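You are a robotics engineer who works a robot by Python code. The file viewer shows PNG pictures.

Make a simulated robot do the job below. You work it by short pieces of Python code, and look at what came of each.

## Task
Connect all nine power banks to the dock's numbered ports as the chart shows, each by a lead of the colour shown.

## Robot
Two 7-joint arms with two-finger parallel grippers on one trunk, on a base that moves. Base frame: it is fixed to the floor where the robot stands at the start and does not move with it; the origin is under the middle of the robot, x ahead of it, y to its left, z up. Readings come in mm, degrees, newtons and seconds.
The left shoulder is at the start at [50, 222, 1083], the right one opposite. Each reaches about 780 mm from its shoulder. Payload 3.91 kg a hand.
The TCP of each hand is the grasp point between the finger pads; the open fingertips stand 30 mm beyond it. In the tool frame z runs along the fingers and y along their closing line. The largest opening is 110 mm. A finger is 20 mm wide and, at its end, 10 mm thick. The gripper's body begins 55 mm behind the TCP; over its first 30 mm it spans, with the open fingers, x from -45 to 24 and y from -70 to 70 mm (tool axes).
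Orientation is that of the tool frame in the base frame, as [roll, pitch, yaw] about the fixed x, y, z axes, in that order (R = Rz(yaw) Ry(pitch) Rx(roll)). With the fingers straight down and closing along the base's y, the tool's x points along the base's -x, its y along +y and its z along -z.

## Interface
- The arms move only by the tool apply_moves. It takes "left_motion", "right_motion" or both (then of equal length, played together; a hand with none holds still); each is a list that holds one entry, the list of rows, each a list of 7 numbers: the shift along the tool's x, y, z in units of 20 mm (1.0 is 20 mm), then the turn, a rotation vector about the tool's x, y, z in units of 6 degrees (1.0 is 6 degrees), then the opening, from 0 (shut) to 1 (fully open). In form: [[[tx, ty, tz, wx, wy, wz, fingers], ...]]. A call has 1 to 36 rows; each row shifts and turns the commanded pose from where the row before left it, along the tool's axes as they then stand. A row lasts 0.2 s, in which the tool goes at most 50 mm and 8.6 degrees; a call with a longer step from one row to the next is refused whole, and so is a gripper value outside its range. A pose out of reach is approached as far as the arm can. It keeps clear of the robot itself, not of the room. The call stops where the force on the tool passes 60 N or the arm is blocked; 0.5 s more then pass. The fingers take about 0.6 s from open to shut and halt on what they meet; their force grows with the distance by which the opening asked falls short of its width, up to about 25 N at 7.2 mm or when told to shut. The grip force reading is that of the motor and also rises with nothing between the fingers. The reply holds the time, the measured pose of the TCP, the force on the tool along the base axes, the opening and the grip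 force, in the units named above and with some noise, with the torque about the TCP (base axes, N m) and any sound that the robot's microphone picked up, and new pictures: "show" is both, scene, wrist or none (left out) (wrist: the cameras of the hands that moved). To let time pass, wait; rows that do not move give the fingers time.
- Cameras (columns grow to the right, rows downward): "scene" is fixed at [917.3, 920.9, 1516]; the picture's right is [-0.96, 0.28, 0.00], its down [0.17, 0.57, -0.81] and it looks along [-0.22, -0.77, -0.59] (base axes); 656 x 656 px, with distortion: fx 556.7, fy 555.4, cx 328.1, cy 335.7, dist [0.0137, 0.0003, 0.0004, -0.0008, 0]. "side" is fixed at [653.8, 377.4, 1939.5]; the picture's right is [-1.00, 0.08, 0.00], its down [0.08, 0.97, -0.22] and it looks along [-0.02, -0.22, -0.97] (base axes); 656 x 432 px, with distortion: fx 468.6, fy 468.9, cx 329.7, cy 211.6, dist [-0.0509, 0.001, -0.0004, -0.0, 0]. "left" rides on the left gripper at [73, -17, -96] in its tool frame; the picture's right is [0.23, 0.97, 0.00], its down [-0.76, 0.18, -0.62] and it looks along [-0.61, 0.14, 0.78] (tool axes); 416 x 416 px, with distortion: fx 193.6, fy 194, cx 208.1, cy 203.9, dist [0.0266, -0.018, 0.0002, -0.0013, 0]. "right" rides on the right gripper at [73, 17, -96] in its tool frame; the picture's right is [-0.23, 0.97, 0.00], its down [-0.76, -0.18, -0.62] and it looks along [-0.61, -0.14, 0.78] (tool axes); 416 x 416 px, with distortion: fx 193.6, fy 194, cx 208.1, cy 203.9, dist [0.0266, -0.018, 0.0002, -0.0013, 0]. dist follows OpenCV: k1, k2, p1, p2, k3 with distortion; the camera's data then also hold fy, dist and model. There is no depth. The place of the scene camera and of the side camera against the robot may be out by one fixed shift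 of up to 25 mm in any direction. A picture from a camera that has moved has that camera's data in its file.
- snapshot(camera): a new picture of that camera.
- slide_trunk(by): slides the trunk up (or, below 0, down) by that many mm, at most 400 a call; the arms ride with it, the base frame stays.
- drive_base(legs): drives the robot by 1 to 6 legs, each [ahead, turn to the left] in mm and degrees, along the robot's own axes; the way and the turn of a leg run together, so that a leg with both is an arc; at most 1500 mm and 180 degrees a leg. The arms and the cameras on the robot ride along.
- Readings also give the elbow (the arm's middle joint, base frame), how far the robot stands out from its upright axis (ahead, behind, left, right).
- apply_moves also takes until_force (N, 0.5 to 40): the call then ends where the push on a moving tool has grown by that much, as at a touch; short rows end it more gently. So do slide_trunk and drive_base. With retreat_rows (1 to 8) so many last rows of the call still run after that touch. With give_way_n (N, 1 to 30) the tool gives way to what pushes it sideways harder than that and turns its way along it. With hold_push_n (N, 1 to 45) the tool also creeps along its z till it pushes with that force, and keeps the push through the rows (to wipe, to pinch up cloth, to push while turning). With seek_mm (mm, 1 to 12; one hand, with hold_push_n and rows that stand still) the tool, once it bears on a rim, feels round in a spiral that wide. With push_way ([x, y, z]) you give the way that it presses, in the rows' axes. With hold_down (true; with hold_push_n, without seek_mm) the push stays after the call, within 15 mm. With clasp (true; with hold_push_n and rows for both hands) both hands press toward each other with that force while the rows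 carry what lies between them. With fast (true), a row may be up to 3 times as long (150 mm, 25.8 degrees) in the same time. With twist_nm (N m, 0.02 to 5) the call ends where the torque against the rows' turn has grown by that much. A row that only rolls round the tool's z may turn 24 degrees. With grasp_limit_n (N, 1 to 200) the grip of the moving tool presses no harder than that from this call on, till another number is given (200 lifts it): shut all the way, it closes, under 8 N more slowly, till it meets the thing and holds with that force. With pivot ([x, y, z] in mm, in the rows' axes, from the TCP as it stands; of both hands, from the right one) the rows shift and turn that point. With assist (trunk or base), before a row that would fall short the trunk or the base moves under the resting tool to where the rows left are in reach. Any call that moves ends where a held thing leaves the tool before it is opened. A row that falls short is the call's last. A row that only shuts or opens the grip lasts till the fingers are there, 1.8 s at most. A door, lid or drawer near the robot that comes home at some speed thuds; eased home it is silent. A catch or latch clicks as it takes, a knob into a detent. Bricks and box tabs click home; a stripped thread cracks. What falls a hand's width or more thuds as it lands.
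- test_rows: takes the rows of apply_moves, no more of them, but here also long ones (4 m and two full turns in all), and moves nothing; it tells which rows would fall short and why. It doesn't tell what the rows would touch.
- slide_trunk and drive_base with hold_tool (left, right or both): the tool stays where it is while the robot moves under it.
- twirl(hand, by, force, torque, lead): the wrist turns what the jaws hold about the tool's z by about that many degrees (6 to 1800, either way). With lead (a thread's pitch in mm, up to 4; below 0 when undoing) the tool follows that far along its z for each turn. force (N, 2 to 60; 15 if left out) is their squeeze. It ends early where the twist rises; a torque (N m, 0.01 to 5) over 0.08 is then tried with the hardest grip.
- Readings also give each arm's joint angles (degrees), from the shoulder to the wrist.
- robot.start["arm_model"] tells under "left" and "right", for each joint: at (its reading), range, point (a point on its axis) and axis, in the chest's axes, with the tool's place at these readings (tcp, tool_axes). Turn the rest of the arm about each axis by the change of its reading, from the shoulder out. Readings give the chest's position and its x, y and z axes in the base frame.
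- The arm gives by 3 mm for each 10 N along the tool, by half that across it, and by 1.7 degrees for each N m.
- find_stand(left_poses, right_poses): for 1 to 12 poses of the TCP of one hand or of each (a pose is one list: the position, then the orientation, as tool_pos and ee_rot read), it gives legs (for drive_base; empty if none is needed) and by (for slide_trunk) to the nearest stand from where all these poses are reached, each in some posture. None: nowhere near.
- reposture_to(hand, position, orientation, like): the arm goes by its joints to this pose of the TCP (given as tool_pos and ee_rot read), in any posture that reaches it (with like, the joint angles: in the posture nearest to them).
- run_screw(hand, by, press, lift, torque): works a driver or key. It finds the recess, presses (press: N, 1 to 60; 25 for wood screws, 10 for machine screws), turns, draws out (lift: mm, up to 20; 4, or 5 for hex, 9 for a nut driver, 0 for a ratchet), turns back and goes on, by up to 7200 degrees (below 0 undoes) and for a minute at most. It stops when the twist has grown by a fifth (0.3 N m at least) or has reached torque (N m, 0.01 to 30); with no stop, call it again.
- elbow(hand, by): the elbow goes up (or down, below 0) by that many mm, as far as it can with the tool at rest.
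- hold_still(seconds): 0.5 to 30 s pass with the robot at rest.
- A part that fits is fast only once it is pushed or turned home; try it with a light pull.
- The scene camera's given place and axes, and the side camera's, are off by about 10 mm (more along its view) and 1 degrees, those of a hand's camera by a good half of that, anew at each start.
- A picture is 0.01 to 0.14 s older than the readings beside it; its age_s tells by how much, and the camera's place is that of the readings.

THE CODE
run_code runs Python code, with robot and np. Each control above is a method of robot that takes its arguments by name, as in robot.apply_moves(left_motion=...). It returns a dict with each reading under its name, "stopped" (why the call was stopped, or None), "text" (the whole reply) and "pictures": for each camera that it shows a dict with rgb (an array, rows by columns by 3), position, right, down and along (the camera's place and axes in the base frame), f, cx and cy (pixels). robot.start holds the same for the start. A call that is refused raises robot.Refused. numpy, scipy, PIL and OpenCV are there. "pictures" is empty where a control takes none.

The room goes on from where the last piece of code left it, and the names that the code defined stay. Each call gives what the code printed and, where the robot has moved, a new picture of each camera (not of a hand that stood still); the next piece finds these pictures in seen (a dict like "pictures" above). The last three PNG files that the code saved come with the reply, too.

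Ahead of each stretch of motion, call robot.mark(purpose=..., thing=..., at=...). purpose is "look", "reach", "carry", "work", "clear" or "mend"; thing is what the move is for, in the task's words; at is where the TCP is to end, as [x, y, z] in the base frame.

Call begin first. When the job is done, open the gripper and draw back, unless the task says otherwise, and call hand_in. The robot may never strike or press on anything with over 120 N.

Request:
begin()

```text
The code runs in /workdir/runs/start0.
time: 0.0
left_tool_pos: [237.5, 145.9, 1258.8]
left_ee_rot: [-180.0, 0.1, -179.9]
left_force: [-0.2, 0.1, 0.2]
left_wrist_torque: [0.0, -0.04, 0.01]
left_grip_width: 110.1
left_grip_force: 0.0
left_joint angles: [156.1, 36.9, -94.4, 96.9, -29.5, 115.2, -107.4]
left_elbow: [153.1, 383.5, 1309.7]
right_tool_pos: [449.1, -118.0, 1187.9]
right_ee_rot: [179.9, 0.1, 180.0]
right_force: [-0.5, 0.0, 0.6]
right_wrist_torque: [-0.03, -0.02, 0.02]
right_grip_width: 110.0
right_grip_force: 0.1
right_joint angles: [125.0, 21.7, -87.5, 68.3, -63.6, 115.2, -126.6]
right_elbow: [281.3, -315.2, 1247.9]
trunk travel left (down, up): [-325.0, 157.0]
robot x, y, heading: [-1.6, 3.6, -0.0]
stands out: [498.0, 293.0, 448.0, 378.0]
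chest position: [-0.2, 1.0, 1084.0]
chest axes: [[1.0, 0.0, 0.0], [0.0, 1.0, 0.0], [0.0, 0.0, 1.0]]
at 0 s; pictures: scene, right, left, side
```

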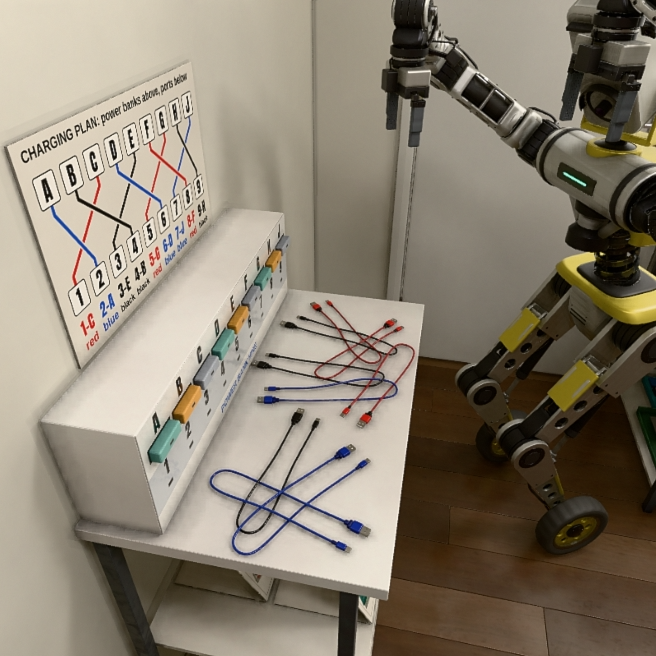

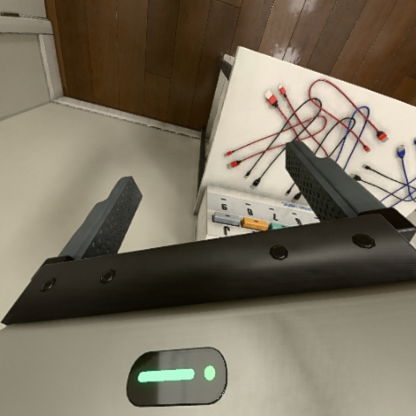

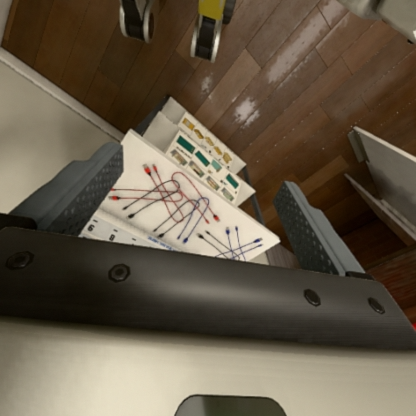

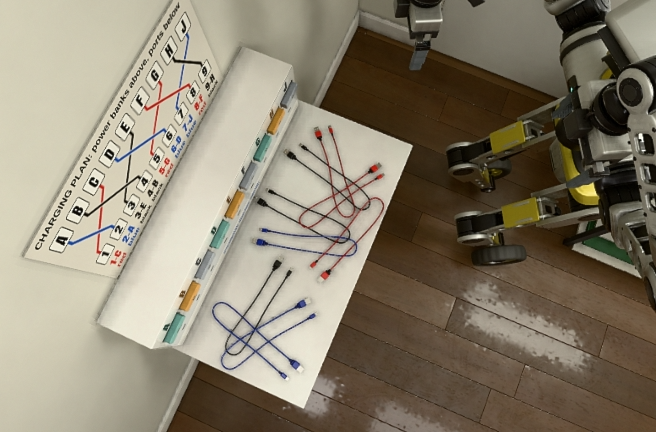

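```python
import cv2, json
from PIL import Image
S=robot.start
print([k for k in S.keys()])
print(S['text'])
print(json.dumps(S['arm_model'],default=lambda o: o.tolist() if hasattr(o,'tolist') else str(o))[:5000])
for k,p in S['pictures'].items():
    print(k,{a:(b if a!='rgb' else b.shape) for a,b in p.items()})
def crop(p,box,s,name):
    im=p['rgb'] if isinstance(p,dict) else p
    x0,y0,x1,y1=box
    c=cv2.resize(np.ascontiguousarray(im[y0:y1,x0:x1]),None,fx=s,fy=s,interpolation=cv2.INTER_CUBIC)
    Image.fromarray(c).save(name)
crop(S['pictures']['scene'],(0,50,230,380),4,'a.png')
crop(S['pictures']['scene'],(130,200,440,600),3,'b.png')
crop(S['pictures']['side'],(140,60,420,420),3,'c.png')
```

```text
['stopped', 'text', 'time', 'left_tool_pos', 'left_ee_rot', 'left_force', 'left_wrist_torque', 'left_grip_width', 'left_grip_force', 'left_joint angles', 'left_elbow', 'right_tool_pos', 'right_ee_rot', 'right_force', 'right_wrist_torque', 'right_grip_width', 'right_grip_force', 'right_joint angles', 'right_elbow', 'trunk travel left (down, up)', 'robot x, y, heading', 'stands out', 'chest position', 'chest axes', 'pictures', 'arm_model']
time: 0.0
left_tool_pos: [237.5, 145.9, 1258.8]
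left_ee_rot: [-180.0, 0.1, -179.9]
left_force: [-0.2, 0.1, 0.2]
left_wrist_torque: [0.0, -0.04, 0.01]
left_grip_width: 110.1
left_grip_force: 0.0
left_joint angles: [156.1, 36.9, -94.4, 96.9, -29.5, 115.2, -107.4]
left_elbow: [153.1, 383.5, 1309.7]
right_tool_pos: [449.1, -118.0, 1187.9]
right_ee_rot: [179.9, 0.1, 180.0]
right_force: [-0.5, 0.0, 0.6]
right_wrist_torque: [-0.03, -0.02, 0.02]
right_grip_width: 110.0
right_grip_force: 0.1
right_joint angles: [125.0, 21.7, -87.5, 68.3, -63.6, 115.2, -126.6]
right_elbow: [281.3, -315.2, 1247.9]
trunk travel left (down, up): [-325.0, 157.0]
robot x, y, heading: [-1.6, 3.6, -0.0]
stands out: [498.0, 293.0, 448.0, 378.0]
chest position: [-0.2, 1.0, 1084.0]
chest axes: [[1.0, 0.0, 0.0], [0.0, 1.0, 0.0], [0.0, 0.0, 1.0]]
{"left": {"at": [156.09, 36.93, -94.37, 96.88, -29.5, 115.16, -107.45], "range": [[-66.0, 170.0], [-23.0, 147.0], [-147.0, 147.0], [2.0, 144.0], [-164.0, 164.0], [-115.0, 115.0], [-172.0, 172.0]], "point": [[50.0, 157.8, 0.0], [50.0, 222.2, 0.0], [78.9, 275.9, 65.2], [152.7, 385.1, 227.8], [184.9, 315.6, 282.8], [238.0, 146.5, 366.1], [238.0, 146.5, 311.1]], "axis": [[0.0, -1.0, 0.0], [-0.9142, 0.0, 0.4053], [-0.324, -0.6009, -0.7307], [0.893, 0.0609, -0.446], [-0.2714, 0.8633, -0.4256], [0.954, 0.2998, -0.0004], [0.0002, 0.0005, 1.0]], "slides": [false, false, false, false, false, false, false], "tcp": [238.0, 146.4, 176.1], "tool_axes": [[-1.0, 0.0001, 0.0002], [0.0001, 1.0, -0.0005], [-0.0002, -0.0005, -1.0]]}, "right": {"at": [124.95, 21.72, -87.51, 68.27, -63.56, 115.16, -126.6], "range": [[-66.0, 170.0], [-23.0, 147.0], [-147.0, 147.0], [2.0, 144.0], [-164.0, 164.0], [-115.0, 115.0], [-172.0, 172.0]], "point": [[50.0, -157.8, 0.0], [50.0, -222.2, 0.0], [118.0, -255.3, 47.5], [282.2, -313.8, 163.3], [344.0, -260.8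, 210.7], [449.9, -118.8, 294.4], [449.9, -118.7, 239.4]], "axis": [[0.0, -1.0, 0.0], [0.5729, 0.0, -0.8196], [0.7614, -0.3701, 0.5322], [-0.5856, -0.0404, 0.8096], [0.5403, 0.7251, 0.427], [-0.8018, 0.5976, -0.0001], [0.0013, 0.0016, -1.0]], "slides": [false, false, false, false, false, false, false], "tcp": [450.1, -118.5, 104.4], "tool_axes": [[-1.0, 0.0016, -0.0013], [0.0016, 1.0, 0.0016], [0.0013, 0.0016, -1.0]]}}
scene {'position': array([ 917.3,  920.9, 1516. ]), 'right': array([-0.9605,  0.2783,  0.    ]), 'down': array([ 0.165 ,  0.5695, -0.8053]), 'along': array([-0.2241, -0.7734, -0.5929]), 'f': 556.7, 'cx': 328.1, 'cy': 335.7, 'fy': 555.4, 'dist': array([ 0.0137,  0.0003,  0.0004, -0.0008,  0.    ]), 'model': 'radial', 'age_s': 0.045, 'rgb': (656, 656, 3)}
right {'position': array([ 377.5, -101.6, 1282.4]), 'right': array([0.2278, 0.9737, 0.0025]), 'down': array([ 0.76  , -0.1794,  0.6246]), 'along': array([ 0.6087, -0.1404, -0.7809]), 'f': 193.6, 'cx': 208.1, 'cy': 203.9, 'fy': 194.0, 'dist': array([ 0.0266, -0.018 ,  0.0002, -0.0013,  0.    ]), 'model': 'radial', 'age_s': 0.042, 'rgb': (416, 416, 3)}
left {'position': array([ 164.4,  127.8, 1356.6]), 'right': array([-2.265e-01,  9.740e-01, -6.000e-04]), 'down': array([0.762 , 0.1776, 0.6227]), 'along': array([ 0.6067,  0.1406, -0.7824]), 'f': 193.6, 'cx': 208.1, 'cy': 203.9, 'fy': 194.0, 'dist': array([ 0.0266, -0.018 ,  0.0002, -0.0013,  0.    ]), 'model': 'radial', 'age_s': 0.026, 'rgb': (416, 416, 3)}
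side {'position': array([ 653.8,  377.4, 1939.5]), 'right': array([-0.9969,  0.0793,  0.    ]), 'down': array([ 0.0773,  0.9717, -0.2231]), 'along': array([-0.0177, -0.2224, -0.9748]), 'f': 468.6, 'cx': 329.7, 'cy': 211.6, 'fy': 468.9, 'dist': array([-0.0509,  0.001 , -0.0004, -0.    ,  0.    ]), 'model': 'radial', 'age_s': 0.045, 'rgb': (432, 656, 3)}
at 0 s; pictures: a.png, b.png, c.png
```

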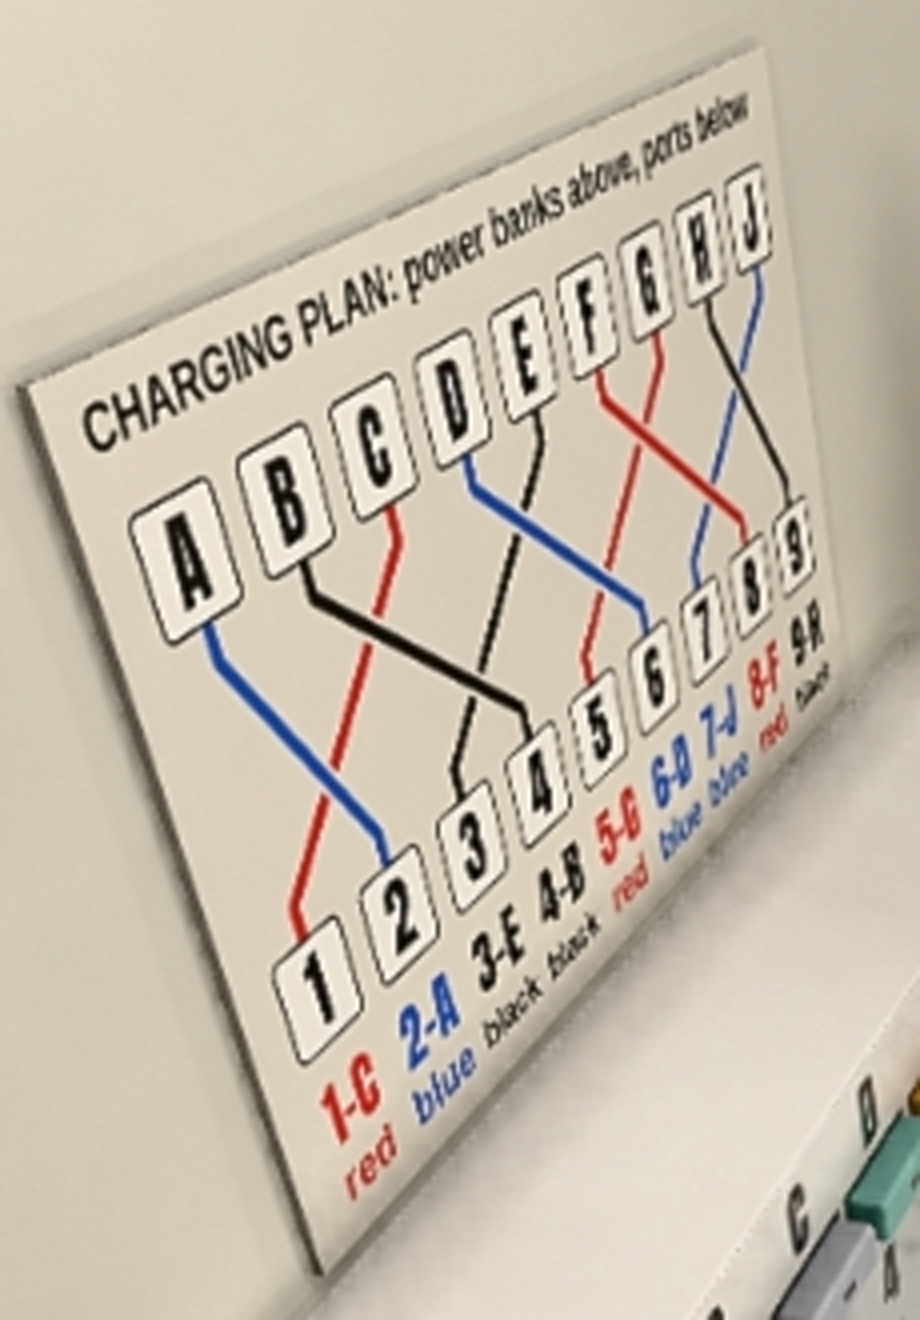

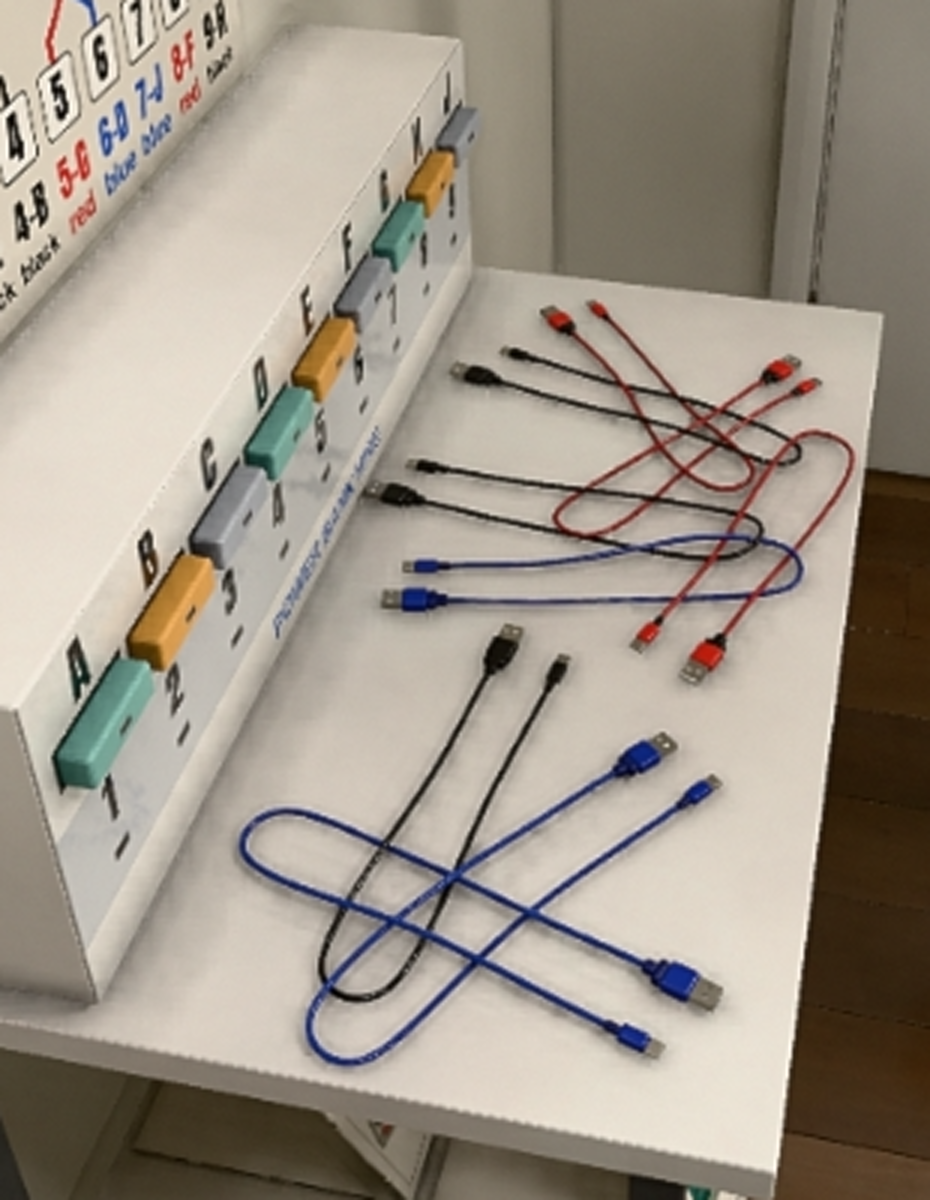

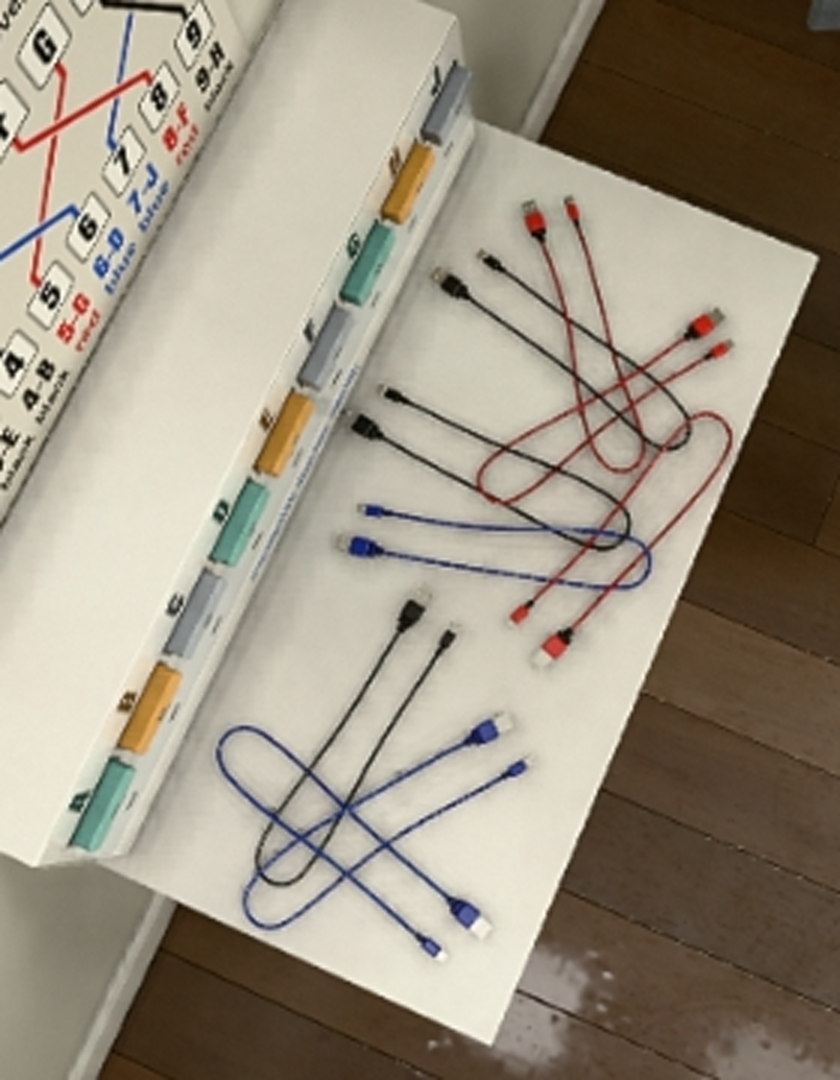

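```python
from scipy.spatial.transform import Rotation as Rot
from scipy.optimize import least_squares
import time
np.set_printoptions(precision=2,suppress=True,linewidth=160)
r=robot.snapshot(camera='scene'); print(r.keys(), r['text'])
def avgsnap(cam,n=8):
    acc=None
    for i in range(n):
        r=robot.snapshot(camera=cam); p=r['pictures'][cam]
        acc=p['rgb'].astype(np.float32) if acc is None else acc+p['rgb']
    q=dict(p); q['rgb']=np.clip(acc/n+0.5,0,255).astype(np.uint8); q['f32']=acc/n
    return q
t=time.time()
P0={c:avgsnap(c,8) for c in ['scene','side','left','right']}
print(time.time()-t)
def KD(p):
    return np.array([[p['f'],0,p['cx']],[0,p['fy'],p['cy']],[0,0,1.]]),np.array(p['dist'],float)
def Rc(p): return np.array([p['right'],p['down'],p['along']],float).T
def ray(p,uv):
    K,D=KD(p); n=cv2.undistortPointsIter(np.array(uv,float).reshape(-1,1,2),K,D,None,None,(3,50,1e-9)).reshape(-1,2)
    d=np.c_[n,np.ones(len(n))]@Rc(p).T
    d/=np.linalg.norm(d,axis=1)[:,None]
    return d if np.ndim(uv)>1 else d[0]
def proj(p,X):
    X=np.asarray(X,float); x=(X.reshape(-1,3)-p['position'])@Rc(p)
    a=x[:,0]/x[:,2]; b=x[:,1]/x[:,2]; r2=a*a+b*b; k1,k2,p1,p2,k3=p['dist']
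    s=1+k1*r2+k2*r2*r2+k3*r2**3
    u=a*s+2*p1*a*b+p2*(r2+2*a*a); v=b*s+p1*(r2+2*b*b)+2*p2*a*b
    o=np.c_[u*p['f']+p['cx'],v*p['fy']+p['cy']]
    return o if X.ndim>1 else o[0]
def tri(obs):
    A=np.zeros((3,3));b=np.zeros(3)
    for p,uv in obs:
        d=ray(p,uv);M=np.eye(3)-np.outer(d,d);A+=M;b+=M@p['position']
    X=np.linalg.solve(A,b)
    return X,[np.round(proj(p,X)-uv,1) for p,uv in obs]
def onplane(p,uv,n,d0):
    d=ray(p,uv); n=np.array(n,float); t=(d0-n@p['position'])/(d@n)
    return p['position']+ (d*t[:,None] if d.ndim>1 else d*t)
def cu(box,s,xy): return np.array([box[0]+(xy[0]+.5)/s-.5,box[1]+(xy[1]+.5)/s-.5])
b1=(130,200);b2=(140,60)
pairs={'tFR':((882,315),(818,258)),'tFL':((777,1171),(493,1045)),'dockTR':((460,38),(457,17)),'dockBL':((100,1001),(124,855)),'dockTL':((18,710),(38,866)),
'redA1':((560,321),(535,224)),'redA2':((779,370),(704,325)),'redA3':((708,657),(555,645)),'blueA1':((415,599),(360,546)),'blueA2':((640,757),(486,731)),'blueA3':((678,980),(466,914)),'blkA3':((500,655),(411,614)),'blkA2':((398,493),(364,427)),'blkA1':((481,375),(453,287))}
for k,(a,b) in pairs.items():
    print(k,tri([(P0['scene'],cu(b1,3,a)),(P0['side'],cu(b2,3,b))]))
crop(P0['right'],(190,30,416,260),4,'a.png')
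crop(P0['left'],(70,100,300,280),4,'b.png')
crop(P0['scene'],(130,220,310,540),4,'c.png')
```

```text
dict_keys(['stopped', 'text', 'taken', 'pictures']) taken
21.44866180419922
tFR (array([414.29, -30.93, 826.81]), [array([1.1, 0.1]), array([-0.9, -0.3])])
tFL (array([730.15, 569.75, 815.78]), [array([2.2, 0.4]), array([-1.2, -0.5])])
dockTR (array([ 697.49, -161.8 , 1028.22]), [array([2.3, 0.5]), array([-2.2, -0.7])])
dockBL (array([1005.59,  409.36,  826.1 ]), [array([3.3, 0.4]), array([-2. , -0.3])])
dockTL (array([1003.35,  406.69, 1017.51]), [array([5.4, 0.9]), array([-3.4, -0.3])])
redA1 (array([651.09, -77.15, 835.06]), [array([1.8, 0.3]), array([-1.5, -0.5])])
redA2 (array([517.21,  21.62, 831.48]), [array([1.4, 0.2]), array([-1.1, -0.4])])
redA3 (array([659.63, 274.09, 826.07]), [array([1.3, 0.2]), array([-0.9, -0.3])])
blueA1 (array([811.33, 182.99, 829.12]), [array([2.5, 0.4]), array([-1.8, -0.5])])
blueA2 (array([719.31, 336.16, 826.  ]), [array([2. , 0.3]), array([-1.3, -0.4])])
blueA3 (array([743.46, 472.3 , 823.87]), [array([1.9, 0.3]), array([-1.1, -0.4])])
blkA3 (array([773.36, 240.27, 826.49]), [array([2.3, 0.4]), array([-1.6, -0.5])])
blkA2 (array([803.02,  86.36, 833.42]), [array([2.3, 0.4]), array([-1.8, -0.5])])
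blkA1 (array([722.84, -27.14, 834.06]), [array([1.8, 0.3]), array([-1.5, -0.4])])
at 0 s; pictures: a.png, b.png, c.png
```

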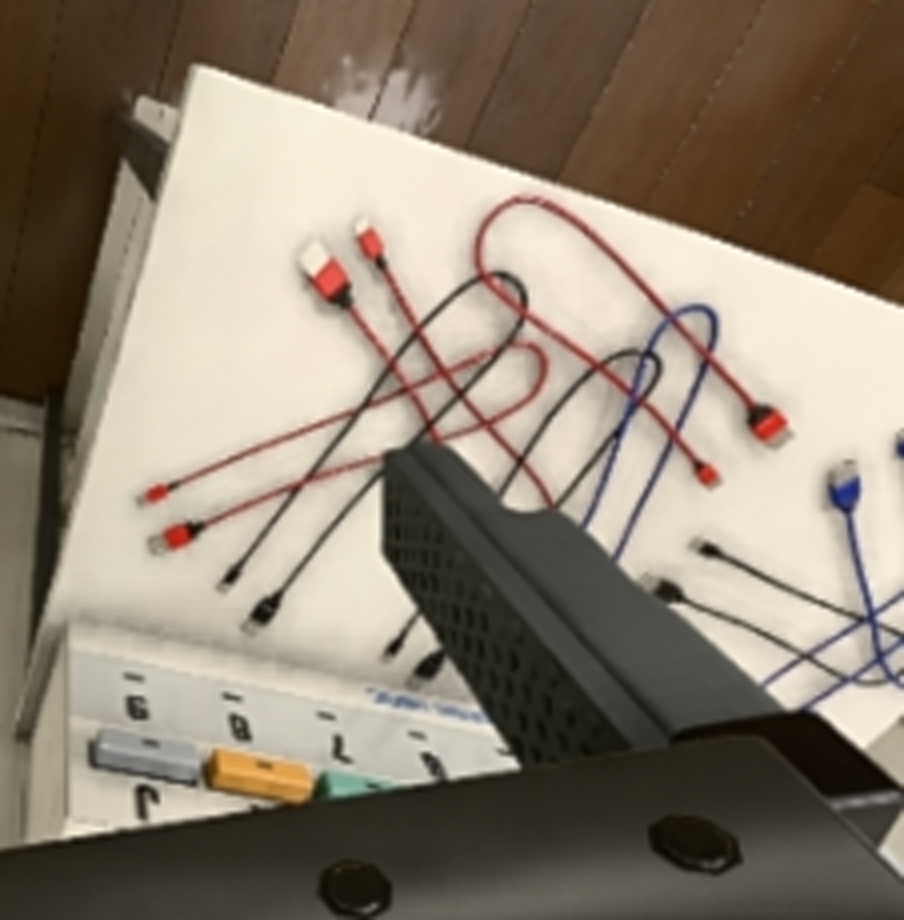

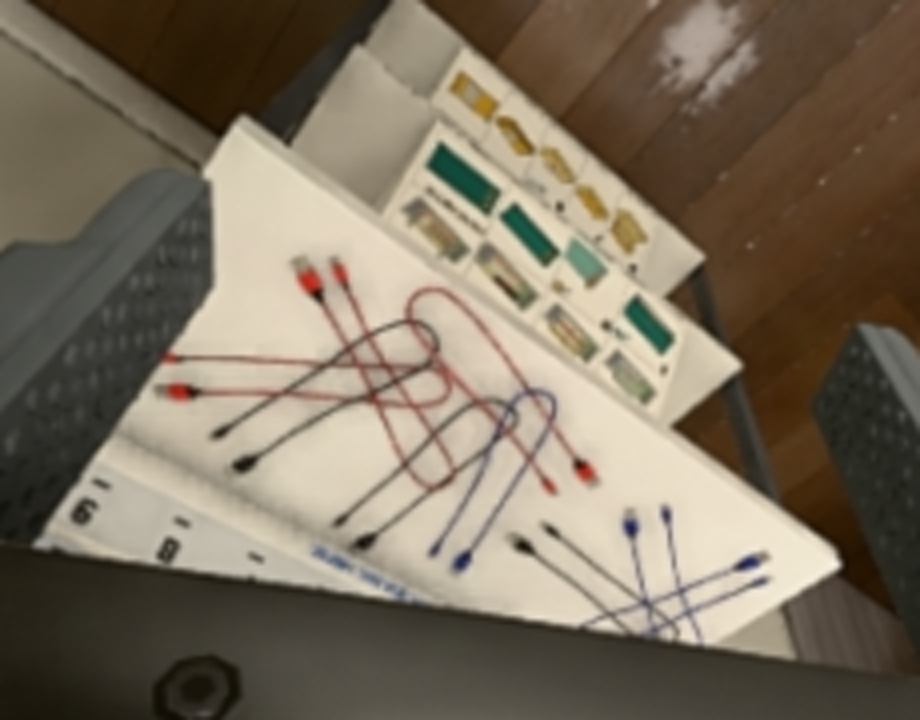

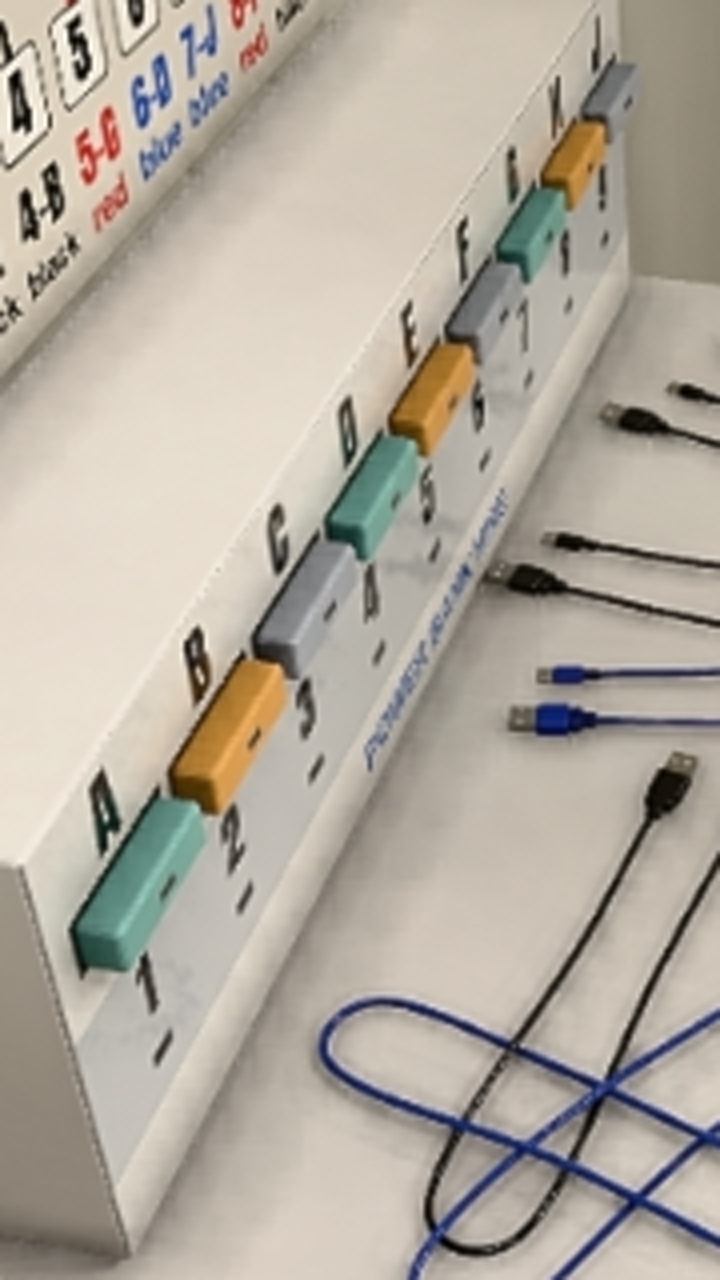

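```python
def gcrop(p,box,s,name,step=10,pts=None,gamma=1.0,grid=True):
    im=p.get('f32',p['rgb']) if isinstance(p,dict) else p
    x0,y0,x1,y1=[int(v) for v in box]
    M=np.array([[s,0,(0.5-x0)*s-0.5],[0,s,(0.5-y0)*s-0.5]],float)
    c=cv2.warpAffine(np.asarray(im,np.float32),M,(int((x1-x0)*s),int((y1-y0)*s)),flags=cv2.INTER_CUBIC)
    c=(255*(np.clip(c,0,255)/255)**gamma).astype(np.uint8).copy()
    if grid:
        for x in range((x0//step+1)*step,x1,step):
            X=int(round((x-x0+.5)*s-.5)); cv2.line(c,(X,0),(X,8),(0,160,0),1); cv2.putText(c,str(x),(X-12,20),0,0.35,(0,130,0),1)
        for y in range((y0//step+1)*step,y1,step):
            Y=int(round((y-y0+.5)*s-.5)); cv2.line(c,(0,Y),(8,Y),(0,160,0),1); cv2.putText(c,str(y),(10,Y+4),0,0.35,(0,130,0),1)
    if pts is not None:
        for q in pts:
            X=(q[0]-x0+.5)*s-.5;Y=(q[1]-y0+.5)*s-.5
            if abs(X)<1e4 and abs(Y)<1e4: cv2.circle(c,(int(X*16),int(Y*16)),32,(0,255,0),-1,cv2.LINE_AA,4)
    if name: Image.fromarray(c).save(name)
    return c
gcrop(P0['scene'],(240,290,430,440),6,'a.png')
gcrop(P0['scene'],(200,395,390,565),6,'b.png')
gcrop(P0['side'],(240,110,400,295),6,'c.png')
```

```text
at 0 s; pictures: a.png, b.png, c.png
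```

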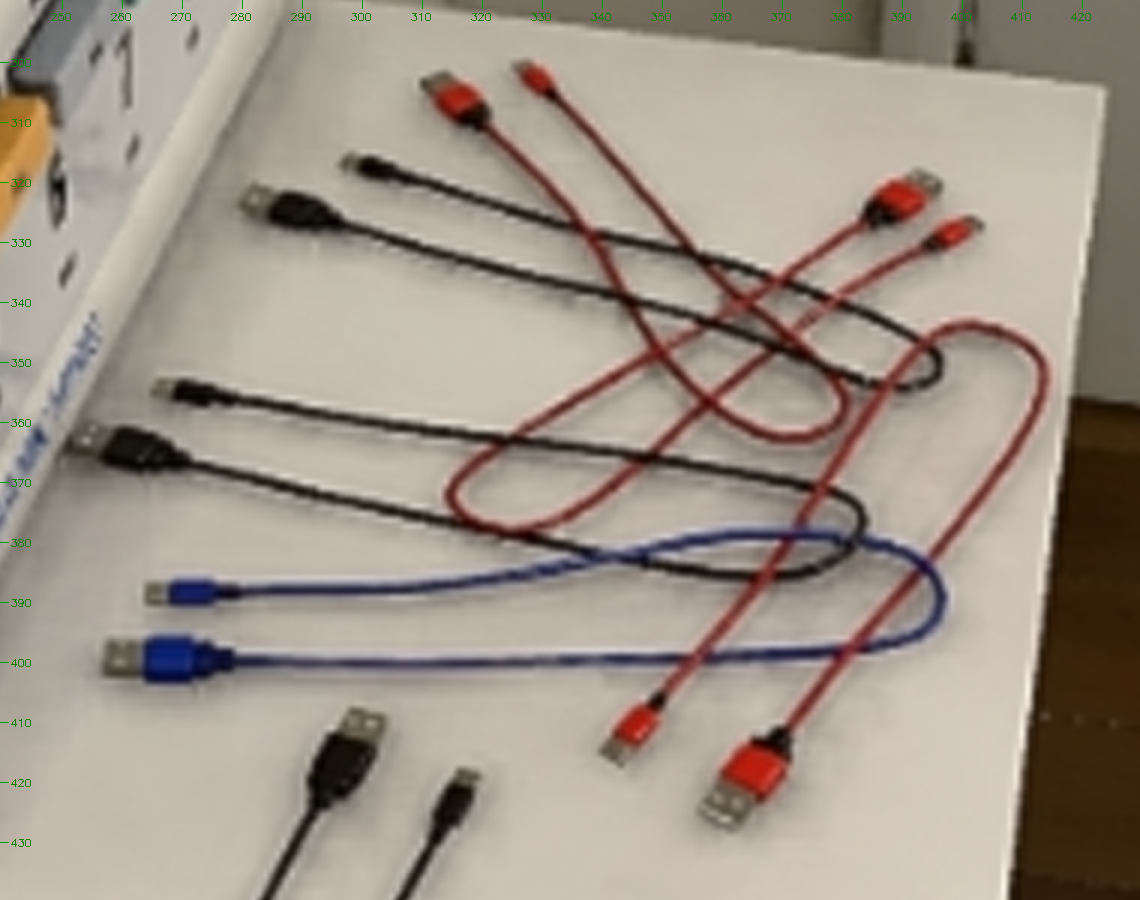

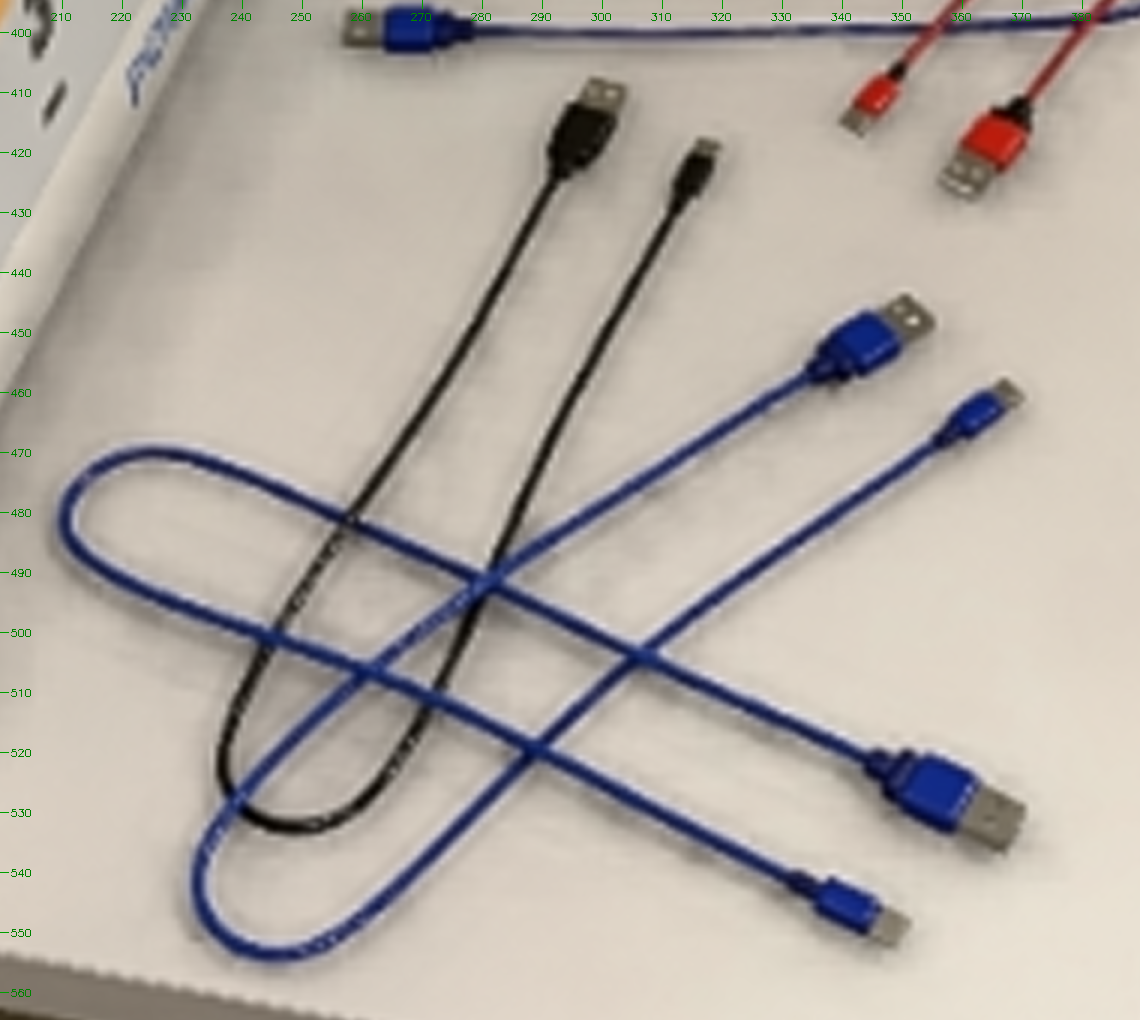

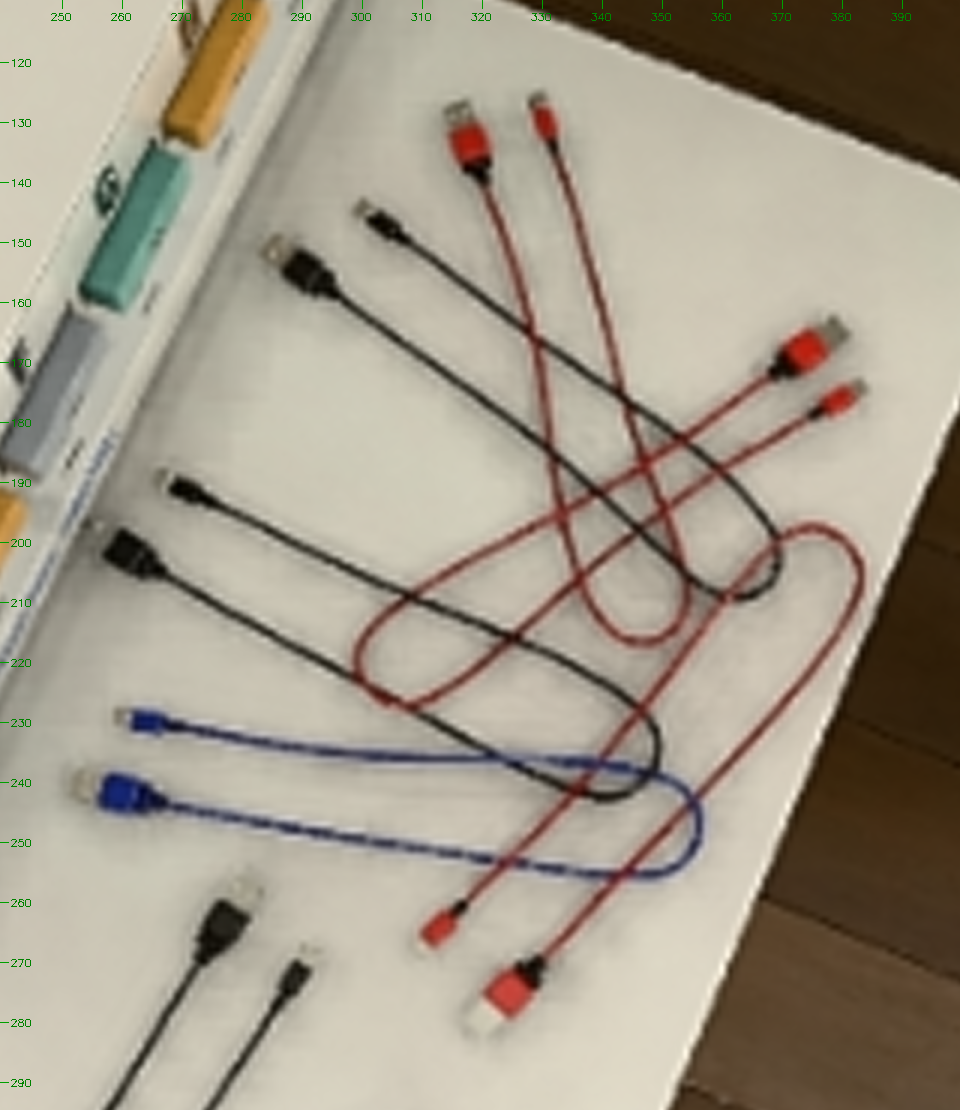

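```python
gcrop(P0['scene'],(130,380,240,545),7,'a.png')
gcrop(P0['scene'],(190,205,305,400),6,'b.png')
gcrop(P0['right'],(195,170,330,250),8,'c.png')
```

```text
at 0 s; pictures: a.png, b.png, c.png
```

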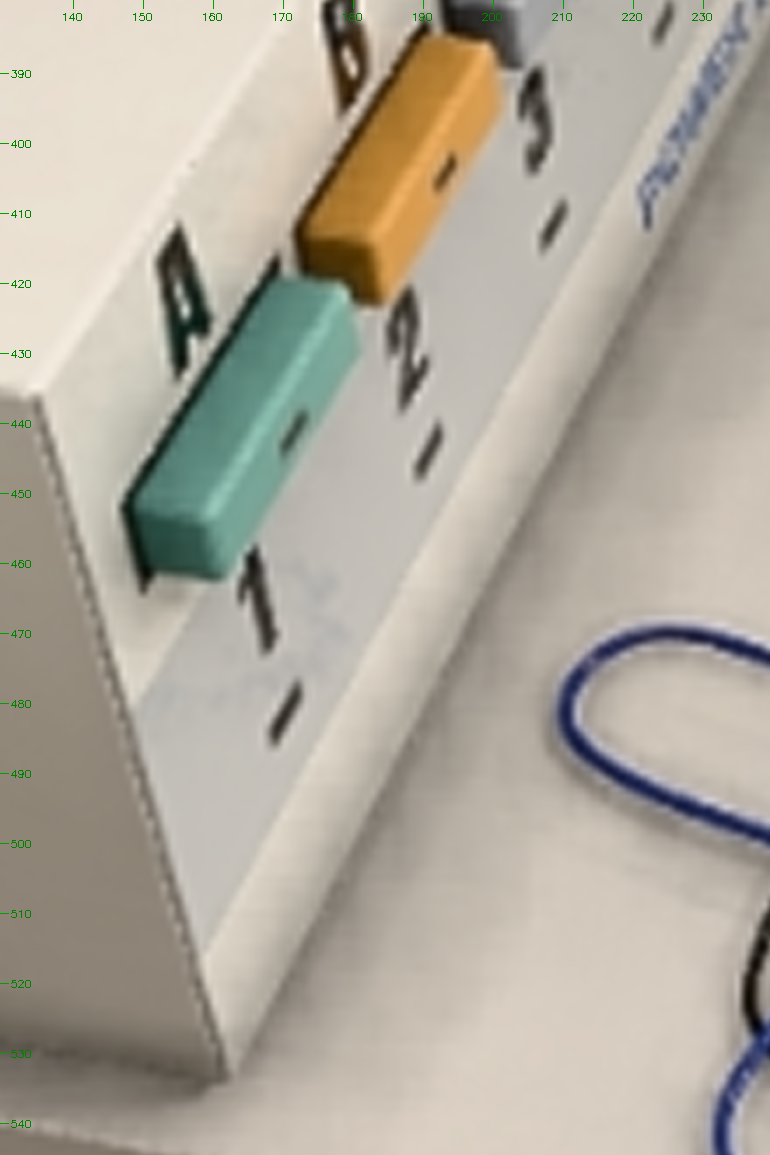

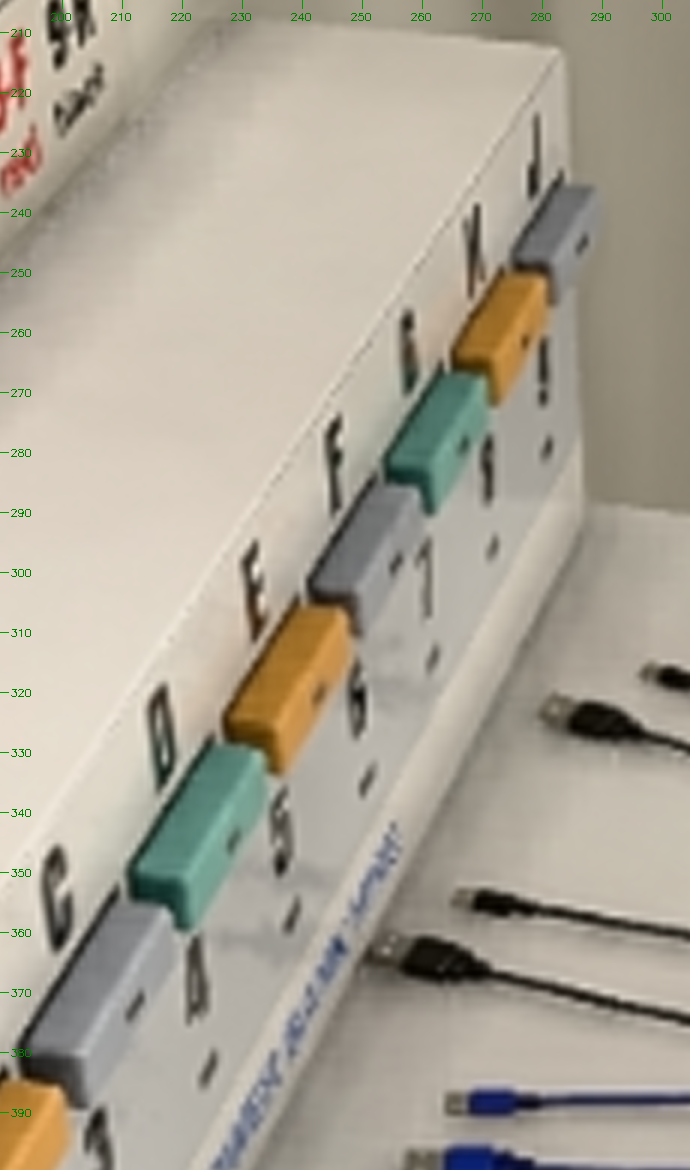

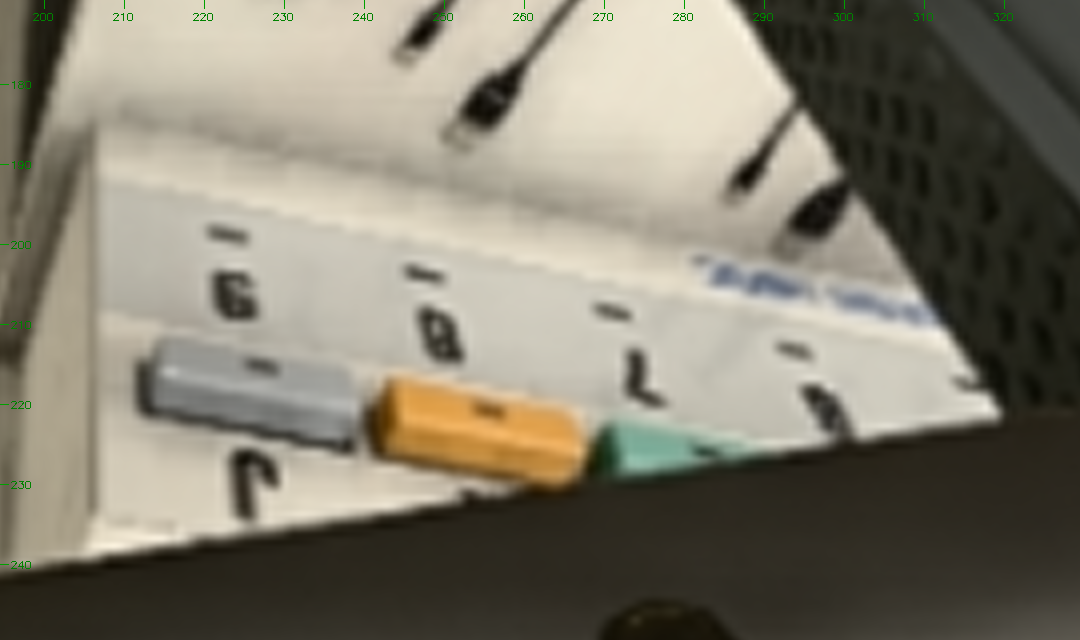

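```python
for i in range(3):
    p=robot.snapshot(camera='right')['pictures']['right']; print(np.round(p['position'],3),np.round(p['along'],5).tolist())
def gray(p):
    im=p.get('f32',p['rgb']); return np.asarray(im,np.float32).mean(2)
def darkc(p,uv,r=3,it=3):
    g=gray(p); uv=np.array(uv,float)
    for _ in range(it):
        x0,y0=int(round(uv[0])),int(round(uv[1])); R=int(r)+1
        w=g[y0-R:y0+R+1,x0-R:x0+R+1]; yy,xx=np.mgrid[y0-R:y0+R+1,x0-R:x0+R+1]
        m=np.clip(r+0.5-np.hypot(xx-uv[0],yy-uv[1]),0,1)
        bg=np.percentile(w[m>0.5],70); d=np.clip(bg-w,0,None); d=np.clip(d-0.2*(d*m).max(),0,None)*m
        uv=np.array([(d*xx).sum(),(d*yy).sum()])/d.sum()
    return uv
def colc(p,uv,col,r=6,it=3):
    im=np.asarray(p.get('f32',p['rgb']),np.float32); uv=np.array(uv,float)
    s= im[...,0]-0.5*(im[...,1]+im[...,2])-50 if col=='R' else im[...,2]-0.5*(im[...,0]+im[...,1])-25
    for _ in range(it):
        x0,y0=int(round(uv[0])),int(round(uv[1])); R=int(r)+1
        w=s[y0-R:y0+R+1,x0-R:x0+R+1]; yy,xx=np.mgrid[y0-R:y0+R+1,x0-R:x0+R+1]
        m=np.clip(r+0.5-np.hypot(xx-uv[0],yy-uv[1]),0,1)
        d=np.clip(w-0.3*(w*m).max(),0,0.4*(w*m).max())*m
        uv=np.array([(d*xx).sum(),(d*yy).sum()])/d.sum()
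    return uv
OBS=[]
def add(p,cam,name,uv,s=0.4): OBS.append((p,cam,name,np.array(uv,float),s))
sc,sd,rt,lf=P0['scene'],P0['side'],P0['right'],P0['left']
ps=[(170.4,481.5),(190.8,444),(208.7,412),(224.4,383),(238.4,357.3),(250.8,334.6),(261.7,314.5),(271.8,295.7),(280.8,279.3)]
for k,uv in enumerate(ps): add(sc,'scene','p%d'%(k+1),darkc(sc,uv,5 if k<4 else 3.5),0.25)
bs=[(171.6,441.3),(193.3,404),(212.2,372.5),(228.6,344.8),(243,320),(255.7,298.3),(267,278.7),(277.2,261.5),(286.7,245)]
for k,uv in enumerate(bs): add(sc,'scene','b%d'%(k+1),darkc(sc,uv,3 if k<3 else 2),0.35)
for k,uv in zip([9,8,7,6],[(223,198.8),(247.5,203.7),(271,208.4),(293.7,213.2)]): add(rt,'right','p%d'%k,darkc(rt,uv,3.5),0.25)
for k,uv in zip([9,8],[(227.2,215.2),(255.6,220.7)]): add(rt,'right','b%d'%k,darkc(rt,uv,2.5),0.3)
for k,uv in zip([9,8,7],[(100,485),(182,521),(255,558)]): add(lf,'left','p%d'%k,darkc(lf,cu((70,100),4,uv),3),0.3)
for k,uv in zip([8,7],[(277.2,134.5),(265,159.3)]): add(sd,'side','p%d'%k,darkc(sd,uv,2.5),0.6)
add(sc,'scene','tFR',(424,304.2),.5); add(sd,'side','tFR',cu(b2,3,(818,258)),.5); add(rt,'right','tFR',cu((190,30),4,(195,64)),.5); add(lf,'left','tFR',cu((70,100),4,(243,116)),.7)
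add(sc,'scene','tFL',cu(b1,3,(777,1171)),.5); add(sd,'side','tFL',cu(b2,3,(493,1045)),.5); add(lf,'left','tFL',cu((70,100),4,(840,566)),1.0)
add(sc,'scene','dTR',(283.3,212.6),.6); add(sd,'side','dTR',cu(b2,3,(457,17)),.6)
add(sc,'scene','dTL',(135,436),.5); add(sd,'side','dTL',cu(b2,3,(38,866)),.7)
add(sc,'scene','dBL',(162.4,533.8),.5); add(sd,'side','dBL',cu(b2,3,(124,855)),.7)
add(sc,'scene','dBR',(287,288.8),1.);add(rt,'right','dBR',(206.7,184.8),.7)
# plug bodies: scene, side, right(crop), left(crop)
pl={'R1A':((316.3,306),(318,134),(177,537),(179,391)),'R1C':((329,302.3),(330.3,129.6),(155,494),None),
'R2A':((389.2,322.7),(374.2,168),(331,279),(309,281)),'R2C':((399,328.5),(379.7,176.3),(371,243),(340,277)),
'R3A':((365.2,418.3),(324.6,274.8),(770,424),(585,472)),'R3C':((346.2,410.5),(312.8,264.3),(707,474),(549,486)),
'B1A':((268,399.5),(259.8,242),None,(462,561)),'B1C':((271.5,388.3),(264.2,229.7),None,None),
'B2A':((344,451.5),cu(b2,3,(484,732)),(846,491),(630,523)),'B2C':((362.7,463.4),cu(b2,3,(517,767)),None,None),
'B3A':((356.2,526.8),cu(b2,3,(466,914)),None,(748,563)),'B3C':((341,545.7),cu(b2,3,(431,946)),None,None)}
for n,(a,b,c,d) in pl.items():
    r=6 if n[2]=='A' else 4
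    add(sc,'scene',n,colc(sc,a,n[0],r+1),.5); add(sd,'side',n,colc(sd,b,n[0],r-1),.5)
    if c: add(rt,'right',n,colc(rt,cu((190,30),4,c),n[0],r-1),.5)
    if d: add(lf,'left',n,colc(lf,cu((70,100),4,d),n[0],r-2),.6)
CAMS=['scene','side','left','right']
def corr(p,c):
    q=dict(p); R=Rc(p); R2=R@Rot.from_rotvec(np.radians(c[3:6])).as_matrix()
    q['position']=p['position']+R@c[:3]; q['right'],q['down'],q['along']=R2.T
    return q
def Rz(a): return Rot.from_euler('z',a,degrees=True).as_matrix()
names=sorted(set(o[2] for o in OBS if o[2][0] in 'RBK'))
def model(x):
    cam={c:x[6*i:6*i+6] for i,c in enumerate(CAMS)}
    o=x[24:27];yaw=x[27];pitch,h1,h2,dB,W,H,tx,tyR,tyL=x[28:37]
    pts={}
    for k in range(1,10):
        pts['p%d'%k]=[0,(5-k)*pitch,h1]; pts['b%d'%k]=[-dB,(5-k)*pitch,h2]
    pts.update(dTR=[0,-W,H],dTL=[0,W,H],dBL=[0,W,0],dBR=[0,-W,0],tFR=[tx,tyR,0],tFL=[tx,tyL,0])
    for i,n in enumerate(names): pts[n]=[x[37+2*i],x[38+2*i],6 if n[2]=='A' else 5]
    return cam,o,yaw,pts
def resid(x):
    cam,o,yaw,pts=model(x); R=Rz(yaw); r=[]
    for p,c,n,uv,s in OBS: r+=list((proj(corr(p,cam[c]),o+R@np.array(pts[n],float))-uv)/s)
    for c in CAMS:
        r+=list(cam[c][:3]/(15 if c in('scene','side') else 3))+list(cam[c][3:]/(1 if c in('scene','side') else .5))
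    return np.array(r)
x0=np.r_[np.zeros(24),850,125,825,-28,72,65,135,20,325,195,-320,-340,340,np.tile([-150,0],len(names))]
sol=least_squares(resid,x0,loss='soft_l1'); x=sol.x
cam,o,yaw,pts=model(x); print(cam,o,yaw,x[28:37]); 
rr=resid(x)[:2*len(OBS)].reshape(-1,2); print(np.sqrt((rr**2).mean()))
for ob,q in zip(OBS,rr):
    if np.abs(q).max()>2: print(ob[1],ob[2],q*ob[4])
for n in names: print(n,np.round(pts[n],1))
cov=np.linalg.inv(sol.jac.T@sol.jac); print(np.sqrt(np.diag(cov))[24:37])
```

```text
[ 377.5 -101.6 1282.4] [0.6087, -0.1404, -0.7809]
[ 377.5 -101.6 1282.4] [0.6087, -0.1404, -0.7809]
[ 377.5 -101.6 1282.4] [0.6087, -0.1404, -0.7809]
{'scene': array([13.43, 22.13,  7.35,  0.17,  0.26, -0.42]), 'side': array([  3.32,  12.06, -10.5 ,   0.52,   0.57,  -0.09]), 'left': array([ 0.4 , -0.4 ,  4.39,  0.46,  0.6 , -0.01]), 'right': array([-1.61,  1.44, -3.11,  0.05, -0.34,  0.29])} [837.4  117.69 796.61] -27.82797321792401 [  72.51   59.86  145.87   16.25  336.21  199.82 -322.97 -351.47  351.6 ]
0.5917164020505653
left tFR [-1.88  2.08]
scene dBR [0.13 2.61]
B1A [-66.8  39.9   6. ]
B1C [-63.8   8.2   5. ]
B2A [-222.4  135.5    6. ]
B2C [-256.6  152.9    5. ]
B3A [-265.1  269.9    6. ]
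B3C [-249.7  303.6    5. ]
R1A [ -83.5 -280.6    6. ]
R1C [-109.7 -303.     5. ]
R2A [-254.  -250.7    6. ]
R2C [-274.7 -235.6    5. ]
R3A [-246.2   51.     6. ]
R3C [-209.2   38.     5. ]
[7.57 4.67 8.11 0.36 0.9  1.11 1.99 0.48 4.21 2.67 4.08 4.56 4.45]
at 0 s; pictures: none, as the robot has not moved
```

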